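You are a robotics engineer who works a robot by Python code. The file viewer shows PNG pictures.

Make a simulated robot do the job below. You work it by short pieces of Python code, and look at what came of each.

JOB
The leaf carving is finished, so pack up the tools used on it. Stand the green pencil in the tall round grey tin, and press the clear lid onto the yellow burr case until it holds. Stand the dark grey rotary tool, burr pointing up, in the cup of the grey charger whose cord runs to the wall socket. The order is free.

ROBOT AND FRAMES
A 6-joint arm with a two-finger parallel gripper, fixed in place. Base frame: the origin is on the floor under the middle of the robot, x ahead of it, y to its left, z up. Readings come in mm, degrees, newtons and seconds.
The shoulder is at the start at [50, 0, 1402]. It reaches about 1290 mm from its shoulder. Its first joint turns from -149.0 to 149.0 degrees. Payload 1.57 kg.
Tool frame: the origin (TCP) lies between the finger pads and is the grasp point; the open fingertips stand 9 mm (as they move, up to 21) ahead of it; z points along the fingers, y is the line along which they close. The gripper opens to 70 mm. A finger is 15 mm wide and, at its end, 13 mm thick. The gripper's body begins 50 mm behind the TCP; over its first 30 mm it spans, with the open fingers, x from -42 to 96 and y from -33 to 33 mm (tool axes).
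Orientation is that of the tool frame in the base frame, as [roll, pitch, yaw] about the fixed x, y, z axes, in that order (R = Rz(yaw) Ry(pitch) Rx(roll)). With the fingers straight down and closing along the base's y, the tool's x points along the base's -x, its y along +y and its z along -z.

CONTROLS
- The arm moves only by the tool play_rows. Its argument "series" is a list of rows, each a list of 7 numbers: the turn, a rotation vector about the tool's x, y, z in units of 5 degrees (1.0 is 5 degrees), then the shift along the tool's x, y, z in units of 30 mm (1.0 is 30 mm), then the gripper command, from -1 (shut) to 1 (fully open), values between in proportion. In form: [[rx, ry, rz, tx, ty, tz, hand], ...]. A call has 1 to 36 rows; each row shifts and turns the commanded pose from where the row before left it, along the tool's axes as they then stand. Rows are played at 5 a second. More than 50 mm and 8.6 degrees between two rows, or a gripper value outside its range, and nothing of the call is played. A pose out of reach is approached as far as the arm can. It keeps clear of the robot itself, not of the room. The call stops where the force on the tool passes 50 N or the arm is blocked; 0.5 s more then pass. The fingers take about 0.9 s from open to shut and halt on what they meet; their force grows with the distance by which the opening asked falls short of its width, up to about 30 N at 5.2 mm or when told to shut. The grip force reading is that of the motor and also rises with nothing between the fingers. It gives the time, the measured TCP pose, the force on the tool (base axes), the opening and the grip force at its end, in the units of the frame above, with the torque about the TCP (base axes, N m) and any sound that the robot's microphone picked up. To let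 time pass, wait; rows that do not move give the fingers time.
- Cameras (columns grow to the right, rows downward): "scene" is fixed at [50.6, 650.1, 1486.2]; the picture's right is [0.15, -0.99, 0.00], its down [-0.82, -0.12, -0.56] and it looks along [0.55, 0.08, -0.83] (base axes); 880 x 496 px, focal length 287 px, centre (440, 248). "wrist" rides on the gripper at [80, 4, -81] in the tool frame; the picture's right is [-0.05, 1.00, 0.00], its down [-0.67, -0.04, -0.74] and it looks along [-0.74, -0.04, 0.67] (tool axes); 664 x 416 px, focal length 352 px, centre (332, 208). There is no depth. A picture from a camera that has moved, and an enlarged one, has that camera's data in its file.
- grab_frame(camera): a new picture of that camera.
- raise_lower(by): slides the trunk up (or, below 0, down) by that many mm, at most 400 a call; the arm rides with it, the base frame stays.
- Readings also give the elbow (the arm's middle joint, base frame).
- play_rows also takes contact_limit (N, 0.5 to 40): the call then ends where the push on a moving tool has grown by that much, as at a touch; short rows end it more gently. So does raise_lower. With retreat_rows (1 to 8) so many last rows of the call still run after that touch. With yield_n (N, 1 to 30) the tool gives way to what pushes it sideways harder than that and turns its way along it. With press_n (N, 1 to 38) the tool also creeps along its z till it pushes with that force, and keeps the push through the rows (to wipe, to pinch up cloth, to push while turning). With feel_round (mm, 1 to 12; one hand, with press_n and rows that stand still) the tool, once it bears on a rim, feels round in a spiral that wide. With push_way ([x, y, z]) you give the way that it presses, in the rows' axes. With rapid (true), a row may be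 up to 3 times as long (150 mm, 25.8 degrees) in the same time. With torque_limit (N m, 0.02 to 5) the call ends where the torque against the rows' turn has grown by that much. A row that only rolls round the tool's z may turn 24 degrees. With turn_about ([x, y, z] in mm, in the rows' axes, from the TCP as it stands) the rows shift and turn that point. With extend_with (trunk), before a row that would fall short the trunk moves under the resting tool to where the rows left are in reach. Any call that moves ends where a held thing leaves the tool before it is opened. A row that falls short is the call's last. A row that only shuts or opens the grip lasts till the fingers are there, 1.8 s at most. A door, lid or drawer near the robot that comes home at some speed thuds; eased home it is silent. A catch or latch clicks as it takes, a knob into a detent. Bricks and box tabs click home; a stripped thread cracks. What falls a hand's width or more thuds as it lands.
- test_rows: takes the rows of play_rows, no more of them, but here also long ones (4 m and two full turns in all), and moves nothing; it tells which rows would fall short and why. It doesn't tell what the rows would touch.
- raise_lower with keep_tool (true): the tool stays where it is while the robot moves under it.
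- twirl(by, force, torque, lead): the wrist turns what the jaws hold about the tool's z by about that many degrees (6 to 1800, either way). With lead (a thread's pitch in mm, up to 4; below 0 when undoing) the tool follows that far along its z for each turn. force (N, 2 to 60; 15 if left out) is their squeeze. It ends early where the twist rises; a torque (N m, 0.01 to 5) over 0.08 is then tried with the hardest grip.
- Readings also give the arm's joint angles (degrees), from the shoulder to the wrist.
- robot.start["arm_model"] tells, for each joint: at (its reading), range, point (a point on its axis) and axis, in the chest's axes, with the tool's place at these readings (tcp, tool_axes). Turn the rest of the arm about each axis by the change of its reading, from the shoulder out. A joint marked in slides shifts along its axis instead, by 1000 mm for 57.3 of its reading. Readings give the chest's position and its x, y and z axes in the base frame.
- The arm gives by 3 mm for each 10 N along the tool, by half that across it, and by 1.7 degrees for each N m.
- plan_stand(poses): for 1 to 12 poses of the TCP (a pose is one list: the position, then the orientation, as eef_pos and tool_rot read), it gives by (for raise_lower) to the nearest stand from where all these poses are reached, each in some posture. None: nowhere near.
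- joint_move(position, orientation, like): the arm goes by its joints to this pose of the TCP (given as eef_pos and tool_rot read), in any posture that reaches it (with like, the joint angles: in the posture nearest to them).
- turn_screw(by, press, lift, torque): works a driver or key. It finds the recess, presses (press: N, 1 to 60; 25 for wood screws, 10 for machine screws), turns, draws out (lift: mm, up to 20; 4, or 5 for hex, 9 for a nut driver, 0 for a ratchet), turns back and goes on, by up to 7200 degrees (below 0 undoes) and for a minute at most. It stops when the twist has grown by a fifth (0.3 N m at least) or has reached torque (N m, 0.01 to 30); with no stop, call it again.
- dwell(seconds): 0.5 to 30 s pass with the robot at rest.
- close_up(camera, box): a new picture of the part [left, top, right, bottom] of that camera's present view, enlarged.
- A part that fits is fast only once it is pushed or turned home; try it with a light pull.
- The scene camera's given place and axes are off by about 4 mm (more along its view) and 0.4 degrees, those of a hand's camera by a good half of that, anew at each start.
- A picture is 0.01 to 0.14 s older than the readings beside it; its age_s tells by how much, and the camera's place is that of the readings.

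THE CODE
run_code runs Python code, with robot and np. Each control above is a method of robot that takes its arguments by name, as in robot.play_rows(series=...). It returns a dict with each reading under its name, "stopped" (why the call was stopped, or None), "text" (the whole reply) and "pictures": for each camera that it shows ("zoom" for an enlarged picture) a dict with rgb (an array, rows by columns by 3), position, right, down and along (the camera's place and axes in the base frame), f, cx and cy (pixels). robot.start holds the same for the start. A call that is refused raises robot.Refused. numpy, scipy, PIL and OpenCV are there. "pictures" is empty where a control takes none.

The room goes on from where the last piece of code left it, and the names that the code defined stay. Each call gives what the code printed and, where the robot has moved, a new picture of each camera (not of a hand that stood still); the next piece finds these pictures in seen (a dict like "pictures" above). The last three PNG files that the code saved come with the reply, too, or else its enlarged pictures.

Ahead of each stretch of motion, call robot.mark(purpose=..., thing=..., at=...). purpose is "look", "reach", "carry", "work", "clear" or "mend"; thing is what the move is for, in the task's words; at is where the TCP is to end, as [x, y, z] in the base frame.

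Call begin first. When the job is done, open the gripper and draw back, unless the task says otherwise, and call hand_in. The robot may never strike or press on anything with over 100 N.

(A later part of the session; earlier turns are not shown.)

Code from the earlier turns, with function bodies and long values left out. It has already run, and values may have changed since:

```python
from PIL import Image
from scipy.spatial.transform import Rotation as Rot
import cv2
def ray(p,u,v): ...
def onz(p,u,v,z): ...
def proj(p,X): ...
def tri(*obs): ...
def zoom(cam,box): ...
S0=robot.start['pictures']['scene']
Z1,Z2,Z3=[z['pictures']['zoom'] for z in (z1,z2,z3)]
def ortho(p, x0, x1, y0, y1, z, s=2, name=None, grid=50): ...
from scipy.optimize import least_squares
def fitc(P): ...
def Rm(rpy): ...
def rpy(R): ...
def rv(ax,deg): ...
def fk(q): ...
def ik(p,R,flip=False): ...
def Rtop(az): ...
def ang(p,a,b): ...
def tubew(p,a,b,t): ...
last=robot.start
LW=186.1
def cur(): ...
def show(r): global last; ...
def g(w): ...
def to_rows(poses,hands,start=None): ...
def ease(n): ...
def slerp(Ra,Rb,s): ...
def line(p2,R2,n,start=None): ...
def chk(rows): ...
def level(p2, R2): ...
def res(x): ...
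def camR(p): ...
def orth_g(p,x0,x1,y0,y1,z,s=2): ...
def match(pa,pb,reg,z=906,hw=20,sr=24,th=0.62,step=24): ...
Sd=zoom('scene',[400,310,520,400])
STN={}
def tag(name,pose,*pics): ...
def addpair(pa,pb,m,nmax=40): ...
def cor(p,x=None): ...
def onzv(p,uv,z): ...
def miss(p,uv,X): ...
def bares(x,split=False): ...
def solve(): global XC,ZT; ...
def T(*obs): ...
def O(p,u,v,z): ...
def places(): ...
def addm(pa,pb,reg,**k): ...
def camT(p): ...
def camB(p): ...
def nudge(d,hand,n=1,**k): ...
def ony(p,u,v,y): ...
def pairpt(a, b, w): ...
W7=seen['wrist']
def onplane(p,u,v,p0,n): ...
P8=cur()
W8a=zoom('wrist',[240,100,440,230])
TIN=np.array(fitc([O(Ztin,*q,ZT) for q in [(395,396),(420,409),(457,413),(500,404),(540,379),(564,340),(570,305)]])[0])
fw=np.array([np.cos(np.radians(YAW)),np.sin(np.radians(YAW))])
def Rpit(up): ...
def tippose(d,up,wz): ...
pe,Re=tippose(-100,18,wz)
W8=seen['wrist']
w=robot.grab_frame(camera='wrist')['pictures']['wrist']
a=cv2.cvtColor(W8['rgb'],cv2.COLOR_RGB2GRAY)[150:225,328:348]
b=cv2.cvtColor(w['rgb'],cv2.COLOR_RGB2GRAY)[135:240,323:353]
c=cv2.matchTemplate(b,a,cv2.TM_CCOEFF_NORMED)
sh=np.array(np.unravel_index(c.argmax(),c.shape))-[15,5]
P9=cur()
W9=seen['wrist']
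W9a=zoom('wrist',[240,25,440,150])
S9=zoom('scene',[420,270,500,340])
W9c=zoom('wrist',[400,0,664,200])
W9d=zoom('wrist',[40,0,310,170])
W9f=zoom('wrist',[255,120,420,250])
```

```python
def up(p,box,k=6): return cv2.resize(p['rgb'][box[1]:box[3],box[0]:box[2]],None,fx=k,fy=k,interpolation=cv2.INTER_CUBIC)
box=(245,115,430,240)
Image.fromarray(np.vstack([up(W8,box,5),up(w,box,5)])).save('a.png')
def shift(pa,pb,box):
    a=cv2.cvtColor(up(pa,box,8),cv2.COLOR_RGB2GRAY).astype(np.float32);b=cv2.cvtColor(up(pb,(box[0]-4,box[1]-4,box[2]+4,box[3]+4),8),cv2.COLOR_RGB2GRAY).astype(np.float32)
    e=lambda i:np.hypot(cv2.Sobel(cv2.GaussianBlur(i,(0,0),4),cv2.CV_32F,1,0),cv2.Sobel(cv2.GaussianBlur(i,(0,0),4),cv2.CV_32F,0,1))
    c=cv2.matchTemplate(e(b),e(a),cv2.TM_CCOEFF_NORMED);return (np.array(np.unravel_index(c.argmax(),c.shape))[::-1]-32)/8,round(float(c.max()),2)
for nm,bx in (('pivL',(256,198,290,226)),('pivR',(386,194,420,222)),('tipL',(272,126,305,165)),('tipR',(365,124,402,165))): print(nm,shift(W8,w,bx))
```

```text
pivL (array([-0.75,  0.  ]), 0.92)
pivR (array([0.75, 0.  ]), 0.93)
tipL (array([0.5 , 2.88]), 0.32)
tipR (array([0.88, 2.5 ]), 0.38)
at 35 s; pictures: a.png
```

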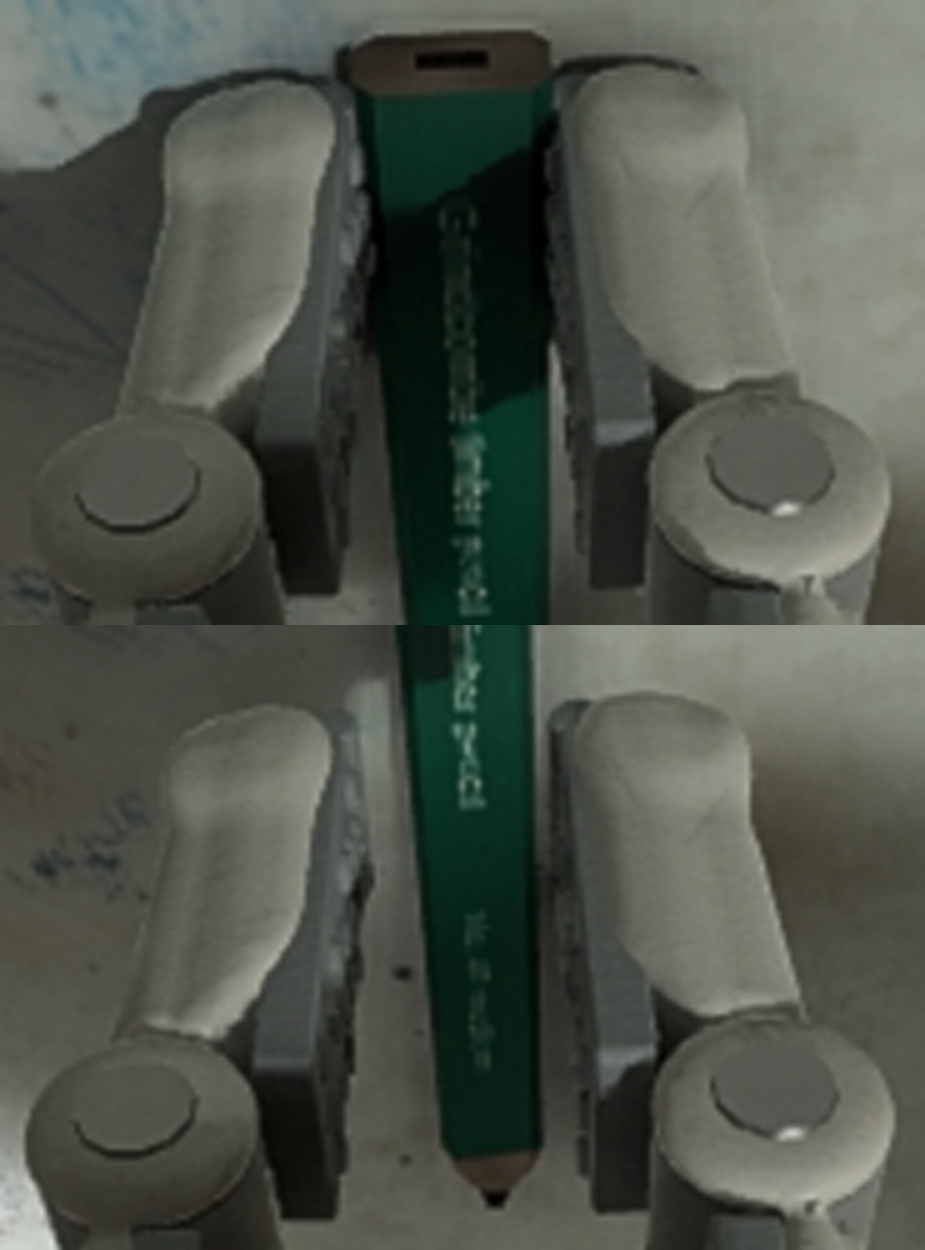

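```python
w['stn']='9'
pb=O(W9a,308,57,903.3)
wq=dict(w);wq['position']=W9['position'];
b_=O(w,200+401/3,20+58/3,903.3);t_=O(w,200+432/3,20+633/3,903.3);pd=(t_-b_)/np.linalg.norm(t_-b_)
paz=np.degrees(np.arctan2(-pd[1],-pd[0]));print(pb,b_,t_,paz)
TAU=10
Rpen=Rtop(paz)@rv([0,1,0],-TAU)
gp=pb+11*pd;GP=gp-Rpen[:,2]*(921.8-903.3)/np.cos(np.radians(TAU));print(GP)
TIP=Rpen.T@(pb+130*pd-GP);PB=Rpen.T@(pb-GP);print(TIP,PB)
R0w=np.array([[0,0,1],[0,1,0],[-1,0,0]],float)
def pose_q(wxy,wz,j):
    az=np.degrees(np.arctan2(wxy[1],wxy[0]-50))
    R=rv([0,0,1],az)@R0w@Rot.from_euler('ZYZ',[j[0],-j[1],j[2]],degrees=True).as_matrix()
    return np.r_[wxy,wz]+LW*R[:,2],R
def bez(P,s):
    P=[np.array(a,float) for a in P]
    while len(P)>1: P=[a+(b-a)*s for a,b in zip(P,P[1:])]
    return P[0]
lampmask=np.zeros((496,880),np.uint8);cv2.fillPoly(lampmask,[np.array([(214,95),(221,79),(248,69),(305,90),(298,125),(268,166),(222,131)])],1)
lampd=cv2.distanceTransform(1-lampmask,cv2.DIST_L2,5)
def swing(start,n=26):
    p,R=start;w0=p-LW*R[:,2];j0=ik(p,R)[3:]
    pe,Re=tippose(-3,10,w0[2]);w1=pe-LW*Re[:,2];j1=ik(pe,Re)[3:]
    wc=[w0[:2],w0[:2]+[-10,-60],w1[:2]-fw*110,w1[:2]]
    jc=[j0,j0+[-4,38,0],j1+[-25,0,25],j1]
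    return [pose_q(bez(wc,s),w0[2],bez(jc,s)) for s in ease(n)]
def report(path):
    for p,R in path:
        pen=[p+R@(PB+(TIP-PB)*s) for s in np.linspace(0,1,14)]
        dt=min(np.hypot(abs(np.linalg.norm(q[:2]-TIN)-34.5),max(q[2]-1006,0)) for q in pen)
        c=p+R@[90,4,-90];uv=proj(cor(S0),c).astype(int)
        print(p.round(),ik(p,R)[[1,3,4,5]].round(),'tip',pen[-1].round(),'butt z',pen[0][2].round(1),'fing',min((p+R@[x,y,21])[2] for x in(-7,7) for y in (-15,15)).round(1),'tin',round(dt),'cam',c.round(),'lamp px',round(float(lampd[uv[1],uv[0]])))
path=swing((GP,Rpen));report(path);chk(to_rows(path,-1,(GP,Rpen)))
wz=(GP-LW*Rpen[:,2])[2]
report([tippose(-3,u,wz) for u in (5,0,-5,-10,-15,-20,-24)])
```

```text
[265.07 649.26 903.3 ] [265.8  651.25 903.3 ] [393.97 630.84 903.3 ] 170.95156626979943
[272.72 648.04 921.8 ]
[-117.19   -0.     39.45] [10.83 -0.   16.88]
[273. 649. 922.] [680. -10. -88.  83.] tip [394. 630. 904.] butt z 903.4 fing 899.8 tin 222 cam [171. 668. 995.] lamp px 249
[274. 651. 922.] [677. -10. -87.  83.] tip [395. 633. 904.] butt z 903.6 fing 899.7 tin 219 cam [171. 668. 995.] lamp px 249
[276. 654. 923.] [674. -10. -85.  83.] tip [397. 637. 905.] butt z 904.0 fing 899.7 tin 215 cam [172. 669. 995.] lamp px 249
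[278. 659. 923.] [670. -10. -82.  83.] tip [399. 643. 906.] butt z 905.0 fing 899.9 tin 210 cam [173. 669. 995.] lamp px 248
[279. 664. 925.] [665.  -8. -78.  83.] tip [400. 650. 906.] butt z 906.5 fing 900.5 tin 203 cam [174. 671. 997.] lamp px 246
[279. 671. 927.] [660.  -7. -75.  84.] tip [400. 657. 905.] butt z 908.9 fing 901.8 tin 195 cam [ 176.  673. 1001.] lamp px 245
[279. 679. 929.] [655.  -4. -71.  84.] tip [399. 665. 903.] butt z 912.5 fing 904.2 tin 186 cam [ 178.  675. 1007.] lamp px 242
[277. 687. 934.] [651.   0. -67.  85.] tip [396. 673. 900.] butt z 917.8 fing 908.3 tin 176 cam [ 180.  679. 1016.] lamp px 238
[276. 697. 940.] [648.   6. -63.  86.] tip [391. 683. 896.] butt z 925.4 fing 913.7 tin 166 cam [ 185.  684. 1028.] lamp px 232
[274. 707. 948.] [647.  12. -60.  87.] tip [384. 693. 893.] butt z 935.8 fing 921.5 tin 154 cam [ 191.  689. 1043.] lamp px 225
[273. 718. 959.] [646.  20. -56.  88.] tip [375. 705. 891.] butt z 949.4 fing 932.5 tin 142 cam [ 200.  694. 1061.] lamp px 217
[273. 729. 973.] [648.  28. -53.  89.] tip [365. 718. 891.] butt z 966.3 fing 947.1 tin 130 cam [ 212.  698. 1081.] lamp px 207
[276. 741. 990.] [651.  37. -51.  90.] tip [355. 734. 895.] butt z 986.0 fing 965.1 tin 117 cam [ 228.  702. 1102.] lamp px 197
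[ 280.  752. 1008.] [656.  46. -48.  91.] tip [344. 751. 903.] butt z 1007.6 fing 985.7 tin 104 cam [ 246.  706. 1122.] lamp px 185
[ 285.  763. 1028.] [662.  55. -46.  91.] tip [335. 769. 915.] butt z 1030.0 fing 1007.8 tin 92 cam [ 265.  708. 1141.] lamp px 175
[ 292.  774. 1047.] [670.  64. -45.  91.] tip [327. 787. 930.] butt z 1052.0 fing 1030.1 tin 81 cam [ 285.  710. 1158.] lamp px 164
[ 299.  784. 1066.] [678.  72. -44.  90.] tip [320. 805. 946.] butt z 1072.7 fing 1051.5 tin 67 cam [ 303.  712. 1171.] lamp px 155
[ 306.  793. 1083.] [687.  80. -43.  89.] tip [315. 822. 963.] butt z 1091.2 fing 1071.0 tin 50 cam [ 318.  715. 1182.] lamp px 147
[ 311.  802. 1097.] [696.  86. -42.  88.] tip [312. 838. 979.] butt z 1107.1 fing 1087.8 tin 33 cam [ 330.  718. 1191.] lamp px 140
[ 315.  811. 1109.] [705.  92. -42.  86.] tip [309. 853. 993.] butt z 1120.2 fing 1101.8 tin 18 cam [ 339.  723. 1197.] lamp px 134
[ 317.  820. 1119.] [714.  96. -41.  84.] tip [ 306.  866. 1005.] butt z 1130.6 fing 1112.8 tin 5 cam [ 344.  727. 1202.] lamp px 130
[ 317.  828. 1126.] [721. 100. -41.  83.] tip [ 304.  878. 1014.] butt z 1138.5 fing 1121.2 tin 11 cam [ 346.  732. 1205.] lamp px 126
[ 316.  834. 1131.] [727. 102. -41.  81.] tip [ 302.  888. 1021.] butt z 1144.2 fing 1127.1 tin 23 cam [ 347.  737. 1208.] lamp px 123
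[ 315.  840. 1135.] [732. 104. -41.  80.] tip [ 300.  895. 1025.] butt z 1148.0 fing 1131.0 tin 31 cam [ 346.  741. 1209.] lamp px 119
[ 314.  843. 1137.] [735. 105. -41.  79.] tip [ 299.  900. 1028.] butt z 1150.3 fing 1133.4 tin 37 cam [ 345.  744. 1210.] lamp px 117
[ 314.  845. 1137.] [737. 105. -41.  78.] tip [ 299.  902. 1029.] butt z 1151.0 fing 1134.1 tin 39 cam [ 345.  745. 1210.] lamp px 116
max step 10.019295030354042 23.161637663812073 26
[ 311.  854. 1121.] [742.  98. -40.  84.] tip [ 299.  902. 1008.] butt z 1133.6 fing 1116.1 tin 31 cam [ 340.  761. 1203.] lamp px 109
[ 309.  864. 1105.] [750.  90. -39.  90.] tip [299. 902. 988.] butt z 1115.9 fing 1098.1 tin 28 cam [ 336.  778. 1195.] lamp px 103
[ 306.  874. 1089.] [758.  82. -39.  96.] tip [299. 902. 969.] butt z 1098.2 fing 1080.0 tin 28 cam [ 331.  796. 1186.] lamp px 97
[ 303.  884. 1073.] [768.  74. -39. 103.] tip [299. 902. 950.] butt z 1080.5 fing 1062.2 tin 32 cam [ 326.  814. 1177.] lamp px 90
[ 301.  894. 1057.] [779.  66. -40. 109.] tip [299. 902. 933.] butt z 1063.0 fing 1044.7 tin 31 cam [ 321.  834. 1167.] lamp px 84
[ 298.  905. 1041.] [792.  59. -41. 115.] tip [299. 902. 918.] butt z 1045.8 fing 1027.7 tin 22 cam [ 316.  854. 1157.] lamp px 78
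[ 296.  913. 1029.] [803.  53. -42. 119.] tip [299. 902. 906.] butt z 1032.4 fing 1014.4 tin 13 cam [ 311.  870. 1148.] lamp px 72
at 35 s; pictures: none, as the robot has not moved
```

```python
def swing(start,n=28):
    p,R=start;w0=p-LW*R[:,2];j0=ik(p,R)[3:]
    pe,Re=tippose(-3,9,w0[2]);w1=pe-LW*Re[:,2];j1=ik(pe,Re)[3:]
    a=np.r_[w0[:2]/3,j0];b=np.r_[w1[:2]/3,j1];S=np.linspace(0,1,31)
    f0=min((p+R@[x,y,21])[2] for x in(-7,7) for y in (-15,15));t0=(p+R@TIP)[2]
    def C(x): return [a]+list(x.reshape(-1,5))+[b]
    def r(x):
        Q=np.array([bez(C(x),s) for s in S]);o=[np.diff(Q,axis=0).ravel()*0.3,np.diff(Q,2,axis=0).ravel()*1.5];pen=[]
        for s,q in zip(S,Q):
            p,R=pose_q(q[:2]*3,w0[2],q[2:]);t=p+R@TIP
            f=min((p+R@[x_,y,21])[2] for x_ in(-7,7) for y in (-15,15))
            d=np.linalg.norm(t[:2]-TIN)
            pen+=[max(0,min(t0+350*s,965)-t[2]),3*max(0,min(f0+70*s,950)-f),max(0,1023-max(d-48,0)*0.7-t[2]),max(0,q[4]-160),max(0,q[3]+22)]
        return np.concatenate(o+[pen])
    x0=np.array([a+(b-a)*s+[0,0,-20,20,20] for s in (.25,.5,.75)]).ravel()
    x=least_squares(r,x0).x
    # even out the pace
    ss=np.linspace(0,1,201);Ps=[pose_q(q[:2]*3,w0[2],q[2:]) for q in (bez(C(x),s) for s in ss)]
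    L=np.r_[0,np.cumsum([np.hypot(np.degrees(Rot.from_matrix(A_[1].T@B_[1]).magnitude()),np.linalg.norm(A_[0]-B_[0])/6) for A_,B_ in zip(Ps,Ps[1:])])]
    return [pose_q(q[:2]*3,w0[2],q[2:]) for q in (bez(C(x),s) for s in np.interp(ease(n),L/L[-1],ss))]
path=swing((GP,Rpen));report(path);chk(to_rows(path,-1,(GP,Rpen)))
```

```text
[274. 650. 922.] [681. -10. -88.  83.] tip [395. 631. 904.] butt z 903.4 fing 899.9 tin 221 cam [171. 669. 995.] lamp px 249
[278. 654. 922.] [681. -11. -87.  82.] tip [399. 637. 906.] butt z 903.8 fing 900.0 tin 216 cam [174. 670. 994.] lamp px 247
[284. 661. 923.] [681. -11. -84.  81.] tip [406. 648. 909.] butt z 904.7 fing 900.5 tin 208 cam [178. 673. 993.] lamp px 245
[292. 671. 925.] [682. -12. -81.  80.] tip [414. 662. 914.] butt z 906.5 fing 901.6 tin 197 cam [183. 676. 992.] lamp px 242
[300. 683. 928.] [683. -12. -76.  78.] tip [424. 679. 921.] butt z 909.6 fing 904.0 tin 183 cam [190. 681. 991.] lamp px 236
[310. 698. 933.] [685. -13. -71.  77.] tip [433. 700. 930.] butt z 914.3 fing 907.8 tin 167 cam [197. 686. 991.] lamp px 231
[319. 715. 939.] [686. -12. -66.  74.] tip [442. 723. 941.] butt z 921.0 fing 913.6 tin 150 cam [205. 693. 993.] lamp px 226
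[326. 734. 948.] [689. -11. -59.  72.] tip [449. 748. 954.] butt z 930.0 fing 921.5 tin 130 cam [213. 701. 996.] lamp px 219
[331. 754. 958.] [692.  -7. -53.  69.] tip [453. 773. 966.] butt z 941.4 fing 931.6 tin 109 cam [ 220.  711. 1002.] lamp px 211
[334. 773. 970.] [695.  -1. -46.  66.] tip [455. 795. 976.] butt z 954.9 fing 943.6 tin 89 cam [ 225.  721. 1012.] lamp px 203
[334. 789. 983.] [699.   8. -42.  63.] tip [455. 812. 981.] butt z 969.3 fing 956.5 tin 72 cam [ 229.  731. 1026.] lamp px 195
[333. 802. 995.] [703.  17. -38.  61.] tip [454. 824. 983.] butt z 983.9 fing 969.8 tin 58 cam [ 232.  739. 1043.] lamp px 187
[ 331.  812. 1007.] [707.  27. -36.  60.] tip [450. 834. 982.] butt z 998.8 fing 983.2 tin 47 cam [ 237.  745. 1061.] lamp px 179
[ 330.  819. 1020.] [711.  37. -35.  59.] tip [445. 843. 981.] butt z 1014.2 fing 996.0 tin 39 cam [ 242.  750. 1081.] lamp px 171
[ 329.  825. 1033.] [714.  47. -35.  58.] tip [437. 851. 979.] butt z 1030.0 fing 1009.6 tin 39 cam [ 250.  752. 1101.] lamp px 164
[ 328.  830. 1047.] [718.  56. -34.  58.] tip [428. 859. 980.] butt z 1046.3 fing 1024.3 tin 44 cam [ 258.  753. 1120.] lamp px 156
[ 328.  834. 1060.] [721.  65. -35.  58.] tip [418. 867. 982.] butt z 1062.7 fing 1039.7 tin 48 cam [ 269.  752. 1138.] lamp px 148
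[ 328.  837. 1074.] [724.  73. -35.  59.] tip [406. 875. 986.] butt z 1079.0 fing 1055.5 tin 49 cam [ 280.  751. 1155.] lamp px 142
[ 329.  839. 1088.] [727.  81. -36.  60.] tip [395. 882. 992.] butt z 1094.7 fing 1071.2 tin 48 cam [ 292.  748. 1169.] lamp px 136
[ 330.  840. 1100.] [729.  88. -36.  61.] tip [383. 888. 999.] butt z 1109.3 fing 1086.2 tin 44 cam [ 304.  746. 1182.] lamp px 132
[ 331.  841. 1112.] [731.  93. -37.  62.] tip [ 370.  893. 1007.] butt z 1122.4 fing 1100.1 tin 37 cam [ 316.  743. 1192.] lamp px 128
[ 331.  841. 1122.] [733.  98. -38.  65.] tip [ 358.  897. 1015.] butt z 1133.3 fing 1112.1 tin 28 cam [ 326.  741. 1200.] lamp px 125
[ 330.  842. 1129.] [735. 102. -39.  67.] tip [ 345.  900. 1021.] butt z 1141.8 fing 1121.6 tin 20 cam [ 335.  740. 1205.] lamp px 121
[ 328.  843. 1134.] [736. 104. -40.  70.] tip [ 332.  902. 1026.] butt z 1147.3 fing 1128.3 tin 20 cam [ 341.  740. 1209.] lamp px 120
[ 323.  844. 1136.] [737. 105. -40.  73.] tip [ 320.  903. 1028.] butt z 1149.6 fing 1131.5 tin 25 cam [ 344.  742. 1210.] lamp px 118
[ 319.  845. 1136.] [737. 105. -40.  76.] tip [ 308.  903. 1027.] butt z 1149.4 fing 1132.0 tin 32 cam [ 345.  745. 1210.] lamp px 116
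[ 315.  846. 1135.] [738. 104. -41.  79.] tip [ 301.  902. 1025.] butt z 1148.2 fing 1131.1 tin 36 cam [ 344.  747. 1209.] lamp px 115
[ 313.  846. 1134.] [738. 104. -41.  79.] tip [ 299.  902. 1025.] butt z 1147.5 fing 1130.6 tin 37 cam [ 344.  748. 1209.] lamp px 115
max step 9.24731555418339 23.209419583170487 28
at 35 s; pictures: none, as the robot has not moved
```

```python
def dbox(P,lo,hi): return np.linalg.norm(np.maximum(np.maximum(np.array(lo)-P,P-np.array(hi)),0),axis=-1)
def swing(start,n=30):
    p,R=start;w0=p-LW*R[:,2];j0=ik(p,R)[3:]
    pe,Re=tippose(-3,9,w0[2]);w1=pe-LW*Re[:,2];j1=ik(pe,Re)[3:]
    a=np.r_[w0[:2]/3,j0];b=np.r_[w1[:2]/3,j1];S=np.linspace(0,1,31)
    f0=min((p+R@[x,y,21])[2] for x in(-7,7) for y in (-15,15));t0=(p+R@TIP)[2]
    PP=np.array([PB+(TIP-PB)*s for s in np.linspace(0,1,8)])
    def C(x): return [a]+list(x.reshape(-1,5))+[b]
    def r(x):
        Q=np.array([bez(C(x),s) for s in S]);o=[np.diff(Q,axis=0).ravel()*0.3,np.diff(Q,2,axis=0).ravel()*3];pen=[]
        for s,q in zip(S,Q):
            p,R=pose_q(q[:2]*3,w0[2],q[2:]);t=p+R@TIP
            f=min((p+R@[x_,y,21])[2] for x_ in(-7,7) for y in (-15,15))
            d=np.linalg.norm(t[:2]-TIN);dl=dbox(p+PP@R.T,[409,689,800],[470,750,933]).min()
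            pen+=[max(0,min(t0+200*s,955)-t[2]),3*max(0,min(f0+60*s,950)-f),max(0,1023-max(d-48,0)*0.7-t[2]),max(0,q[4]-160),max(0,q[3]+22),max(0,35-dl)]
        return np.concatenate(o+[pen])
    x0=np.array([a+(b-a)*s+[-15,-25,-20,20,0] for s in (.25,.5,.75)]).ravel()
    x=least_squares(r,x0).x
    ss=np.linspace(0,1,201);Ps=[pose_q(q[:2]*3,w0[2],q[2:]) for q in (bez(C(x),s) for s in ss)]
    L=np.r_[0,np.cumsum([np.hypot(np.degrees(Rot.from_matrix(A_[1].T@B_[1]).magnitude()),np.linalg.norm(A_[0]-B_[0])/6) for A_,B_ in zip(Ps,Ps[1:])])]
    return [pose_q(q[:2]*3,w0[2],q[2:]) for q in (bez(C(x),s) for s in np.interp(ease(n),L/L[-1],ss))]
path=swing((GP,Rpen));report(path);chk(to_rows(path,-1,(GP,Rpen)))
```

```text
[273. 649. 922.] [679. -10. -88.  83.] tip [393. 630. 904.] butt z 903.4 fing 899.9 tin 222 cam [170. 668. 995.] lamp px 250
[272. 651. 922.] [676. -10. -87.  83.] tip [393. 634. 905.] butt z 903.7 fing 899.8 tin 220 cam [168. 667. 994.] lamp px 251
[270. 654. 923.] [671. -10. -84.  82.] tip [392. 640. 907.] butt z 904.4 fing 900.0 tin 216 cam [165. 666. 994.] lamp px 253
[268. 659. 924.] [664. -11. -81.  81.] tip [390. 649. 910.] butt z 905.8 fing 900.7 tin 211 cam [161. 664. 994.] lamp px 256
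[264. 665. 927.] [656. -11. -77.  81.] tip [387. 660. 914.] butt z 908.3 fing 902.3 tin 204 cam [156. 662. 994.] lamp px 259
[258. 672. 930.] [646. -10. -72.  80.] tip [381. 672. 920.] butt z 912.2 fing 905.2 tin 195 cam [149. 660. 996.] lamp px 263
[249. 679. 936.] [635.  -9. -67.  79.] tip [372. 686. 926.] butt z 917.7 fing 909.7 tin 184 cam [140. 658. 998.] lamp px 267
[237. 688. 942.] [624.  -7. -62.  77.] tip [360. 701. 934.] butt z 925.2 fing 915.9 tin 172 cam [ 130.  655. 1003.] lamp px 273
[223. 696. 951.] [613.  -4. -56.  76.] tip [345. 714. 941.] butt z 934.7 fing 924.2 tin 159 cam [ 119.  653. 1010.] lamp px 279
[208. 704. 961.] [603.   1. -51.  74.] tip [329. 727. 949.] butt z 946.3 fing 934.5 tin 145 cam [ 107.  652. 1019.] lamp px 285
[192. 710. 973.] [594.   7. -46.  73.] tip [312. 737. 955.] butt z 959.8 fing 946.7 tin 133 cam [  96.  651. 1031.] lamp px 291
[179. 716. 985.] [588.  14. -42.  71.] tip [296. 746. 960.] butt z 974.5 fing 960.3 tin 124 cam [  88.  650. 1046.] lamp px 294
[168. 721. 998.] [584.  22. -38.  70.] tip [282. 752. 962.] butt z 989.6 fing 973.1 tin 118 cam [  84.  651. 1063.] lamp px 295
[ 161.  727. 1011.] [583.  31. -36.  70.] tip [271. 759. 963.] butt z 1004.7 fing 985.9 tin 114 cam [  85.  653. 1081.] lamp px 293
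[ 158.  732. 1023.] [584.  39. -35.  69.] tip [261. 765. 963.] butt z 1019.3 fing 998.7 tin 110 cam [  90.  656. 1099.] lamp px 288
[ 158.  738. 1035.] [587.  48. -34.  69.] tip [252. 772. 962.] butt z 1033.6 fing 1011.5 tin 106 cam [  99.  659. 1116.] lamp px 278
[ 160.  744. 1046.] [593.  56. -34.  69.] tip [244. 780. 963.] butt z 1047.7 fing 1024.6 tin 102 cam [ 112.  663. 1132.] lamp px 265
[ 165.  751. 1058.] [601.  64. -35.  70.] tip [237. 788. 965.] butt z 1061.6 fing 1038.0 tin 97 cam [ 128.  668. 1147.] lamp px 249
[ 173.  758. 1070.] [610.  71. -35.  70.] tip [232. 798. 969.] butt z 1075.3 fing 1051.7 tin 91 cam [ 147.  673. 1161.] lamp px 232
[ 182.  766. 1081.] [620.  78. -36.  71.] tip [229. 809. 975.] butt z 1088.7 fing 1065.5 tin 84 cam [ 168.  679. 1173.] lamp px 217
[ 194.  775. 1093.] [632.  84. -37.  72.] tip [227. 820. 983.] butt z 1101.5 fing 1079.0 tin 75 cam [ 191.  685. 1183.] lamp px 201
[ 208.  784. 1103.] [646.  89. -38.  73.] tip [229. 832. 991.] butt z 1113.5 fing 1091.9 tin 65 cam [ 214.  692. 1191.] lamp px 187
[ 223.  794. 1113.] [660.  94. -40.  74.] tip [ 234.  844. 1000.] butt z 1124.1 fing 1103.5 tin 54 cam [ 238.  700. 1198.] lamp px 172
[ 240.  803. 1121.] [675.  98. -40.  75.] tip [ 242.  856. 1009.] butt z 1133.1 fing 1113.5 tin 40 cam [ 261.  708. 1202.] lamp px 158
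[ 257.  814. 1127.] [691. 100. -41.  76.] tip [ 252.  868. 1016.] butt z 1139.9 fing 1121.3 tin 26 cam [ 283.  717. 1206.] lamp px 146
[ 275.  824. 1131.] [706. 102. -41.  77.] tip [ 264.  879. 1021.] butt z 1144.5 fing 1126.6 tin 17 cam [ 304.  726. 1208.] lamp px 135
[ 290.  833. 1134.] [719. 103. -41.  78.] tip [ 277.  888. 1024.] butt z 1146.8 fing 1129.4 tin 20 cam [ 321.  735. 1209.] lamp px 125
[ 303.  840. 1134.] [729. 104. -41.  79.] tip [ 288.  896. 1025.] butt z 1147.6 fing 1130.5 tin 29 cam [ 334.  742. 1209.] lamp px 119
[ 311.  845. 1134.] [735. 104. -41.  79.] tip [ 296.  900. 1025.] butt z 1147.6 fing 1130.6 tin 35 cam [ 341.  746. 1209.] lamp px 115
[ 313.  846. 1134.] [738. 104. -41.  79.] tip [ 299.  902. 1025.] butt z 1147.5 fing 1130.6 tin 37 cam [ 344.  748. 1209.] lamp px 115
max step 8.413270988025129 21.276892081678184 30
at 35 s; pictures: none, as the robot has not moved
```

```python
def swing(start,n=30):
    p,R=start;w0=p-LW*R[:,2];j0=ik(p,R)[3:]
    pe,Re=tippose(-3,9,w0[2]);w1=pe-LW*Re[:,2];j1=ik(pe,Re)[3:]
    a=np.r_[w0[:2]/1.3,j0];b=np.r_[w1[:2]/1.3,j1];S=np.linspace(0,1,31)
    PQ=lambda q:pose_q(q[:2]*1.3,w0[2],q[2:])
    f0=min((p+R@[x,y,21])[2] for x in(-7,7) for y in (-15,15));t0=(p+R@TIP)[2]
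    PP=np.array([PB+(TIP-PB)*s for s in np.linspace(0,1,8)])
    def C(x): return [a]+list(x.reshape(-1,5))+[b]
    def r(x):
        Q=np.array([bez(C(x),s) for s in S]);o=[np.diff(Q,axis=0).ravel()*0.3,np.diff(Q,2,axis=0).ravel()*1.5];pen=[]
        for s,q in zip(S,Q):
            p,R=PQ(q);t=p+R@TIP
            f=min((p+R@[x_,y,21])[2] for x_ in(-7,7) for y in (-15,15))
            d=np.linalg.norm(t[:2]-TIN);dl=dbox(p+PP@R.T,[409,689,800],[470,750,933]).min()
            pen+=[max(0,min(t0+200*s,955)-t[2]),3*max(0,min(f0+60*s,950)-f),max(0,1023-max(d-48,0)*0.7-t[2]),max(0,q[4]-160),max(0,q[3]+22),max(0,28-dl)]
        return np.concatenate(o+[pen])
    sols=[least_squares(r,np.array([a+(b-a)*s+d for s in (.25,.5,.75)]).ravel()) for d in ([0,0,-30,20,20],[-10,-20,-20,20,0])]
    x=min(sols,key=lambda s:s.cost).x
    ss=np.linspace(0,1,201);Ps=[PQ(bez(C(x),s)) for s in ss]
    L=np.r_[0,np.cumsum([np.hypot(np.degrees(Rot.from_matrix(A_[1].T@B_[1]).magnitude()),np.linalg.norm(A_[0]-B_[0])/6) for A_,B_ in zip(Ps,Ps[1:])])]
    return [PQ(bez(C(x),s)) for s in np.interp(ease(n),L/L[-1],ss)]
path=swing((GP,Rpen));report(path);chk(to_rows(path,-1,(GP,Rpen)))
```

```text
[273. 649. 922.] [680. -10. -88.  83.] tip [393. 631. 903.] butt z 903.3 fing 899.8 tin 221 cam [170. 669. 995.] lamp px 250
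[272. 654. 922.] [679. -10. -87.  83.] tip [393. 637. 903.] butt z 903.4 fing 899.5 tin 217 cam [169. 670. 995.] lamp px 249
[271. 660. 922.] [677.  -9. -84.  82.] tip [392. 646. 904.] butt z 903.9 fing 899.4 tin 210 cam [167. 672. 995.] lamp px 249
[269. 669. 923.] [675.  -9. -81.  82.] tip [391. 658. 905.] butt z 905.0 fing 899.7 tin 200 cam [165. 675. 996.] lamp px 249
[267. 680. 925.] [672.  -8. -77.  81.] tip [389. 674. 908.] butt z 907.2 fing 901.0 tin 188 cam [162. 679. 997.] lamp px 248
[264. 693. 929.] [669.  -7. -73.  80.] tip [386. 692. 912.] butt z 911.0 fing 903.7 tin 174 cam [ 159.  683. 1000.] lamp px 248
[260. 707. 934.] [666.  -6. -67.  79.] tip [383. 711. 918.] butt z 916.8 fing 908.3 tin 157 cam [ 155.  687. 1003.] lamp px 247
[256. 723. 942.] [663.  -4. -62.  78.] tip [378. 732. 927.] butt z 925.1 fing 915.4 tin 139 cam [ 151.  693. 1007.] lamp px 246
[251. 738. 952.] [660.  -2. -56.  76.] tip [373. 753. 938.] butt z 936.1 fing 925.1 tin 120 cam [ 147.  698. 1014.] lamp px 244
[246. 754. 964.] [657.   2. -49.  75.] tip [367. 773. 952.] butt z 950.1 fing 937.9 tin 101 cam [ 144.  704. 1022.] lamp px 242
[242. 769. 980.] [655.   6. -43.  72.] tip [363. 791. 967.] butt z 967.0 fing 953.8 tin 83 cam [ 142.  711. 1033.] lamp px 238
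[241. 782. 997.] [655.  12. -36.  70.] tip [361. 807. 982.] butt z 986.4 fing 972.1 tin 68 cam [ 143.  717. 1046.] lamp px 232
[ 244.  793. 1015.] [657.  20. -31.  67.] tip [363. 819. 995.] butt z 1006.7 fing 991.5 tin 56 cam [ 148.  724. 1062.] lamp px 223
[ 251.  802. 1031.] [661.  30. -27.  64.] tip [ 369.  828. 1004.] butt z 1025.9 fing 1008.8 tin 48 cam [ 159.  730. 1080.] lamp px 211
[ 262.  810. 1046.] [666.  40. -24.  61.] tip [ 377.  835. 1007.] butt z 1043.1 fing 1024.0 tin 45 cam [ 173.  735. 1098.] lamp px 198
[ 274.  816. 1059.] [673.  50. -23.  59.] tip [ 384.  841. 1008.] butt z 1058.2 fing 1037.5 tin 47 cam [ 190.  740. 1116.] lamp px 184
[ 286.  821. 1070.] [680.  60. -22.  57.] tip [ 389.  848. 1007.] butt z 1071.9 fing 1049.8 tin 49 cam [ 208.  743. 1133.] lamp px 170
[ 297.  826. 1080.] [687.  69. -22.  56.] tip [ 392.  855. 1006.] butt z 1084.5 fing 1061.6 tin 52 cam [ 227.  745. 1148.] lamp px 159
[ 308.  830. 1090.] [695.  78. -22.  55.] tip [ 392.  863. 1006.] butt z 1096.3 fing 1072.9 tin 54 cam [ 246.  746. 1162.] lamp px 150
[ 317.  834. 1099.] [702.  85. -23.  55.] tip [ 390.  871. 1007.] butt z 1107.2 fing 1083.7 tin 54 cam [ 264.  746. 1175.] lamp px 142
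[ 324.  837. 1108.] [708.  92. -25.  56.] tip [ 385.  879. 1009.] butt z 1117.1 fing 1094.1 tin 51 cam [ 282.  745. 1185.] lamp px 136
[ 328.  840. 1115.] [714.  97. -26.  58.] tip [ 377.  887. 1012.] butt z 1125.9 fing 1103.6 tin 45 cam [ 298.  744. 1193.] lamp px 130
[ 331.  842. 1122.] [720. 101. -28.  61.] tip [ 366.  894. 1015.] butt z 1133.4 fing 1112.0 tin 36 cam [ 311.  743. 1200.] lamp px 126
[ 330.  844. 1127.] [724. 103. -31.  64.] tip [ 353.  899. 1019.] butt z 1139.3 fing 1119.0 tin 25 cam [ 322.  743. 1204.] lamp px 122
[ 328.  845. 1131.] [729. 105. -33.  68.] tip [ 340.  902. 1022.] butt z 1143.5 fing 1124.2 tin 17 cam [ 331.  743. 1207.] lamp px 120
[ 324.  846. 1133.] [732. 105. -36.  72.] tip [ 326.  904. 1024.] butt z 1146.1 fing 1127.6 tin 18 cam [ 336.  744. 1208.] lamp px 117
[ 320.  846. 1134.] [734. 105. -38.  75.] tip [ 315.  904. 1025.] butt z 1147.3 fing 1129.4 tin 25 cam [ 340.  745. 1209.] lamp px 116
[ 317.  846. 1134.] [736. 104. -39.  77.] tip [ 306.  903. 1025.] butt z 1147.6 fing 1130.3 tin 32 cam [ 342.  747. 1209.] lamp px 115
[ 314.  846. 1134.] [737. 104. -40.  79.] tip [ 300.  902. 1025.] butt z 1147.6 fing 1130.5 tin 36 cam [ 343.  748. 1209.] lamp px 115
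[ 313.  846. 1134.] [738. 104. -41.  79.] tip [ 299.  902. 1025.] butt z 1147.5 fing 1130.6 tin 37 cam [ 344.  748. 1209.] lamp px 115
max step 8.362478262539549 21.84240502351178 30
at 35 s; pictures: none, as the robot has not moved
```

```python
robot.mark(purpose='mend',thing='green pencil',at=[float(v) for v in GP])
p,R=cur();p=np.array([281.3,647.0,973.7])
tgt=np.r_[GP[:2],p[2]+LW+LW*Rpen[2,2]]
rows=to_rows(line(tgt,Rpen,5,(p,R)),g(28),(p,R));chk(rows)
show(robot.play_rows(series=rows))
P10=cur();W10=robot.grab_frame(camera='wrist')['pictures']['wrist'];W10c=zoom('wrist',[400,0,664,200]);W10a=zoom('wrist',[210,0,470,200]);tag('10',P10,W10,W10a,W10c)
addm(Z1,W10c,(220,420,690,850));solve()
def tcp_pic(p):
    t,R=STN[p['stn']];return cor(p)['position']-R@camT(p)['position']
print('TCP by picture',tcp_pic(W10),'target',tgt)
```

```text
max step 3.1700521689986743 2.6801730253194687 5
clock: 36.2
eef_pos: [271.9, 648.3, 977.5]
tool_rot: [179.9, 10.1, 170.8]
ft_force: [-0.7, 0.5, 0.0]
torque: [0.01, 0.0, 0.01]
gripper_width: 27.9
grasp_force: 0.1
joint angles: [-73.8, 0.0, 5.9, 5.6, -10.0, -88.7, 83.0]
elbow: [213.8, 559.9, 1159.9]
joints allow a turn about the tool's z of: [90.0, -250.0]
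trunk travel left (down, up): [-655.0, 315.0]
chest position: [-0.1, -0.9, 1159.7]
chest axes: [[1.0, 0.0, 0.0], [0.0, 1.0, -0.0001], [0.0, 0.0001, 1.0]]
51 [ 0.6  -2.65  0.  ] [0.1  0.11 0.  ]
scene [-1.41  1.06 -4.16 -0.38 -0.03 -0.44] wrist [-1.44  0.02  0.1  -0.01 -0.26 -0.15] ZT 899.5 +- 0.7 pivot [  8.22  45.97 -28.71] stn [-0.46  0.39  0.7   0.39 -0.69  0.03 -0.58 -0.21  0.02 -0.82 -0.1  -0.51
 -0.   -0.    0.    0.    0.    0.    0.91  0.72 -0.13 -0.88  0.31  0.19
 -1.07  0.18  0.34  0.22  0.62  0.09  0.77 -2.22 -0.25]
rms [0.19, 0.16, 0.18, 0.22, 0.22, 0.16, 0.34, 0.42, 0.09, 0.1, 0.06, 0.31, 1.08, 0.19, 0.28, 0.19, 0.27, 0.12, 0.62, 0.45, 0.77, 0.27, 0.61, 0.59, 1.12, 0.49, 0.97, 0.24, 0.57]
TCP by picture [273.03 647.29 975.85] target [272.72 648.04 976.53]
at 36 s; pictures: scene, wrist, 108_zoom.png, 109_zoom.png
```

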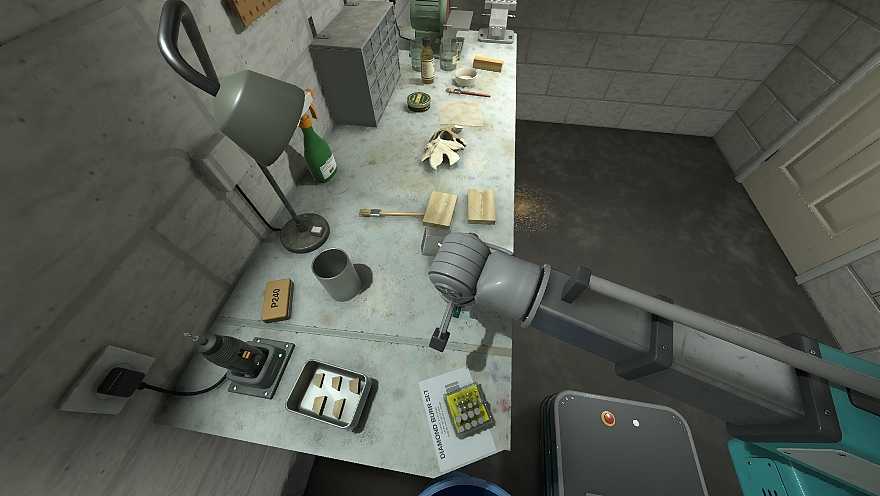

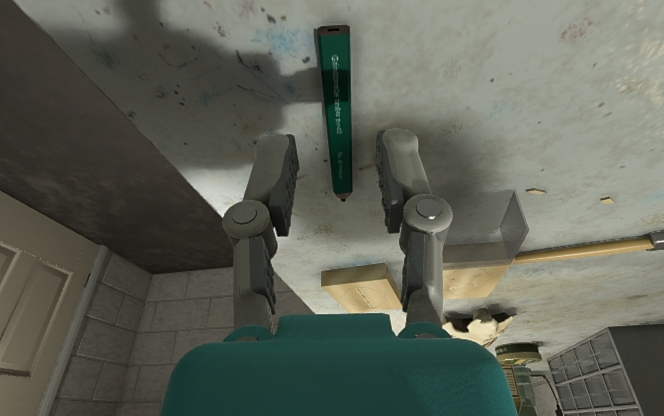

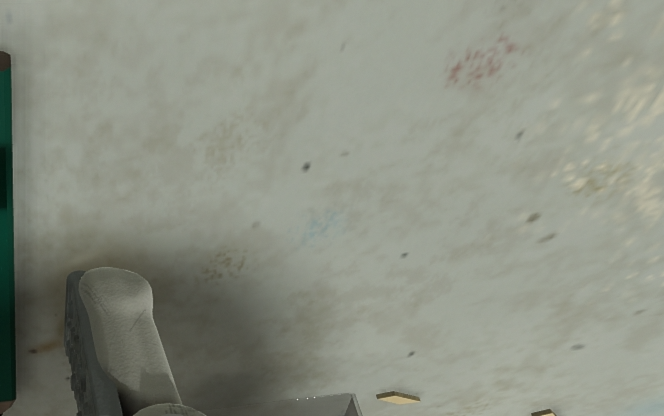

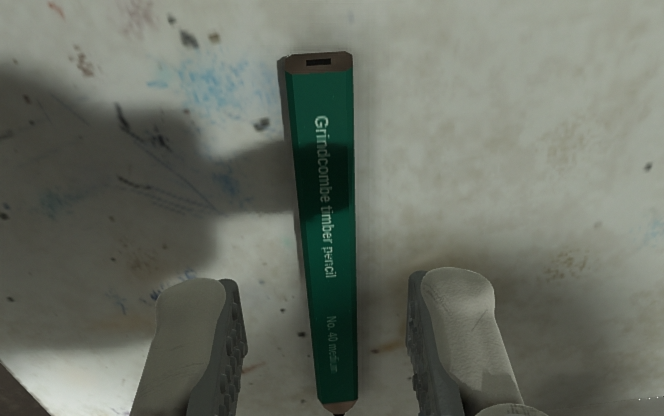

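```python
show(robot.raise_lower(by=-54.2))
if last['stopped'] is None and abs(last['ft_force'][2])<6:
    show(robot.play_rows(series=[[0,0,0,0,0,0,-1]]*2))
P11=cur();W11=robot.grab_frame(camera='wrist')['pictures']['wrist'];W11c=zoom('wrist',[400,0,664,200]);W11a=zoom('wrist',[240,100,440,230]);tag('11',P11,W11,W11a,W11c)
addm(Z1,W11c,(200,420,670,850));solve();print('TCP by picture',tcp_pic(W11))
```

```text
clock: 37.4
eef_pos: [273.6, 648.0, 922.8]
tool_rot: [179.9, 10.1, 170.8]
ft_force: [0.5, -0.6, 0.8]
torque: [-0.03, 0.0, -0.02]
gripper_width: 27.9
grasp_force: 0.0
joint angles: [-73.7, 0.0, 5.9, 5.6, -10.0, -88.7, 83.0]
elbow: [211.5, 558.4, 1104.2]
trunk travel left (down, up): [-601.0, 369.0]
chest position: [0.1, -0.0, 1105.7]
chest axes: [[1.0, 0.0, 0.0001], [0.0, 1.0, -0.0001], [-0.0001, 0.0001, 1.0]]
clock: 38.5
eef_pos: [273.6, 648.1, 922.8]
tool_rot: [179.9, 10.1, 170.8]
ft_force: [-0.5, 0.3, 1.7]
mean force: [-0.14, -0.01, -0.05]
torque: [-0.01, 0.0, 0.0]
gripper_width: 13.7
grasp_force: 30.0
joint angles: [-73.7, 0.0, 5.9, 5.6, -10.0, -88.7, 83.0]
elbow: [211.5, 558.4, 1104.2]
joints allow a turn about the tool's z of: [90.0, -250.0]
trunk travel left (down, up): [-601.0, 369.0]
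chest position: [0.2, -0.0, 1105.7]
chest axes: [[1.0, 0.0, 0.0], [0.0, 1.0, -0.0001], [0.0, 0.0001, 1.0]]
few
scene [-1.41  1.06 -4.16 -0.38 -0.03 -0.44] wrist [-1.44  0.02  0.1  -0.01 -0.26 -0.15] ZT 899.5 +- 0.7 pivot [  8.22  45.97 -28.71] stn [-0.46  0.39  0.7   0.39 -0.69  0.03 -0.58 -0.21  0.02 -0.82 -0.1  -0.51
 -0.   -0.    0.    0.   -0.    0.    0.91  0.72 -0.13 -0.88  0.31  0.19
 -1.07  0.18  0.34  0.22  0.62  0.09  0.77 -2.22 -0.25  0.    0.    0.  ]
rms [0.19, 0.16, 0.18, 0.22, 0.22, 0.16, 0.34, 0.42, 0.09, 0.1, 0.06, 0.31, 1.08, 0.19, 0.28, 0.19, 0.27, 0.12, 0.62, 0.45, 0.77, 0.27, 0.61, 0.59, 1.12, 0.49, 0.97, 0.24, 0.57]
TCP by picture [273.55 647.91 921.9 ]
at 39 s; pictures: scene, wrist, 114_zoom.png, 115_zoom.png
```

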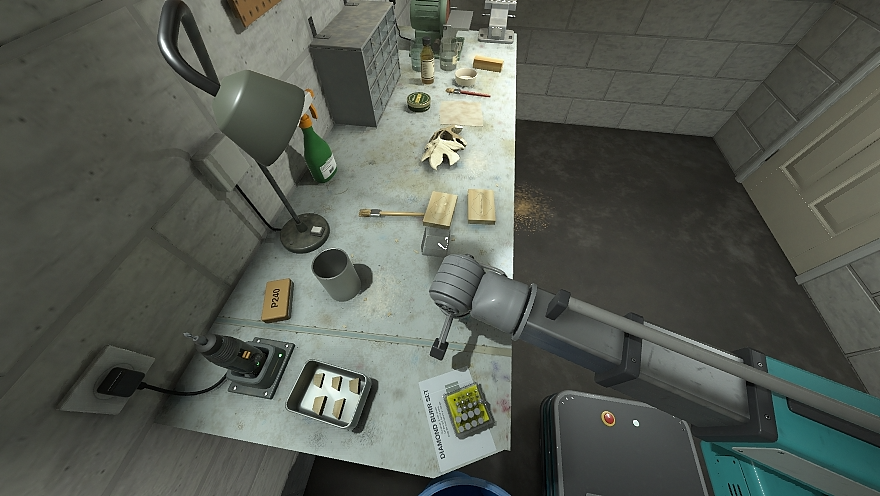

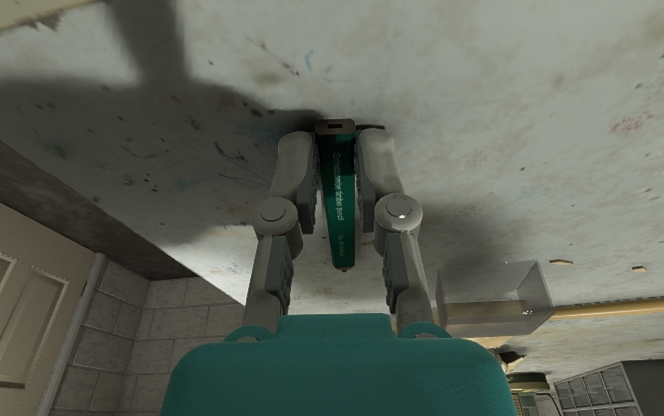

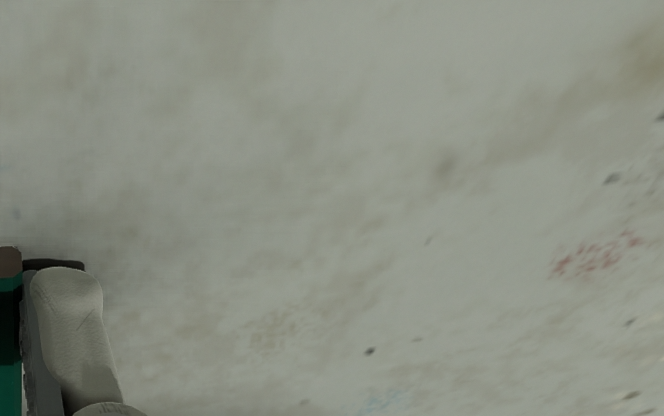

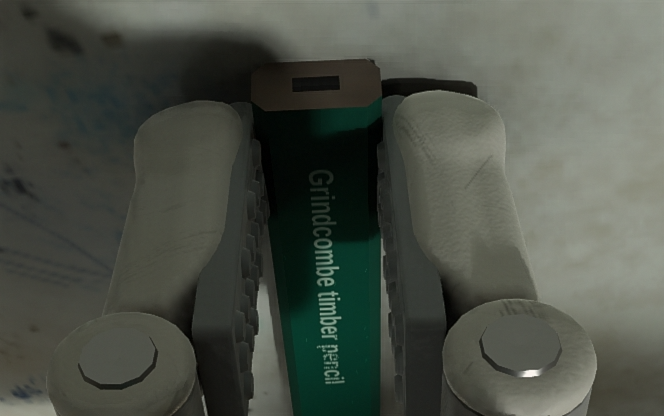

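```python
start=(np.array([273.4,647.8,922.0]),P11[1])
path=swing(start)
# a little extra tilt at the outset, so that the point and the fingertips leave the bench at once
wz=(start[0]-LW*start[1][:,2])[2];path2=[]
for i,(p,R) in enumerate(path):
    k=5*np.sin(np.pi*min((i+1)/11,1))**1.2
    j=ik(p,R)[3:];path2.append(pose_q((p-LW*R[:,2])[:2],wz,j+[-k,0,0]))
path=path2;report(path[:12])
rows=to_rows(path,-1,start);chk(rows)
t=robot.test_rows(series=rows)['text'];print(t)
if t.startswith('every'):
    robot.mark(purpose='carry',thing='green pencil',at=[296,913,1029])
    show(robot.play_rows(series=rows[:5]))
    W12a=zoom('wrist',[240,100,440,290])
```

```text
[277. 647. 923.] [679. -11. -88.  83.] tip [398. 628. 908.] butt z 904.2 fing 900.8 tin 223 cam [173. 667. 993.] lamp px 249
[281. 647. 925.] [675. -13. -87.  83.] tip [403. 630. 914.] butt z 905.6 fing 902.1 tin 223 cam [174. 664. 991.] lamp px 250
[285. 648. 927.] [669. -16. -84.  82.] tip [408. 634. 922.] butt z 907.7 fing 903.9 tin 221 cam [174. 661. 988.] lamp px 252
[287. 651. 930.] [661. -17. -81.  81.] tip [410. 642. 930.] butt z 910.3 fing 906.2 tin 218 cam [173. 657. 986.] lamp px 254
[285. 656. 933.] [653. -18. -77.  79.] tip [409. 654. 937.] butt z 913.4 fing 908.6 tin 212 cam [170. 653. 986.] lamp px 258
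[280. 663. 936.] [644. -17. -73.  76.] tip [403. 670. 942.] butt z 916.5 fing 911.0 tin 203 cam [164. 649. 986.] lamp px 262
[270. 673. 939.] [636. -15. -68.  73.] tip [393. 689. 945.] butt z 920.0 fing 913.5 tin 189 cam [156. 646. 989.] lamp px 266
[257. 684. 943.] [628. -11. -63.  70.] tip [378. 709. 948.] butt z 924.7 fing 917.0 tin 171 cam [146. 644. 993.] lamp px 271
[241. 696. 949.] [621.  -5. -57.  65.] tip [359. 730. 951.] butt z 931.5 fing 922.5 tin 149 cam [136. 643. 999.] lamp px 276
[223. 709. 958.] [616.   3. -52.  61.] tip [340. 751. 957.] butt z 941.8 fing 931.2 tin 125 cam [ 126.  644. 1008.] lamp px 280
[208. 721. 970.] [612.  12. -48.  56.] tip [322. 769. 965.] butt z 956.1 fing 944.0 tin 103 cam [ 118.  646. 1021.] lamp px 282
[197. 732. 985.] [611.  21. -44.  51.] tip [309. 784. 976.] butt z 973.1 fing 959.6 tin 87 cam [ 114.  649. 1034.] lamp px 282
max step 8.84197849011983 23.562912523444727 30
every row is in reach
clock: 40.0
eef_pos: [285.4, 657.1, 932.5]
tool_rot: [170.9, 20.2, 176.6]
ft_force: [1.6, -0.3, -0.8]
torque: [-0.04, 0.03, 0.01]
gripper_width: 13.7
grasp_force: 29.8
joint angles: [-74.9, 0.0, 5.1, 4.8, -18.0, -77.1, 78.8]
elbow: [194.5, 534.4, 1108.9]
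joints allow a turn about the tool's z of: [90.0, -250.0]
trunk travel left (down, up): [-601.0, 369.0]
chest position: [0.2, 0.1, 1106.0]
chest axes: [[1.0, 0.0, 0.0], [0.0, 1.0, -0.0002], [0.0, 0.0002, 1.0]]
at 40 s; pictures: scene, wrist, 119_zoom.png
```

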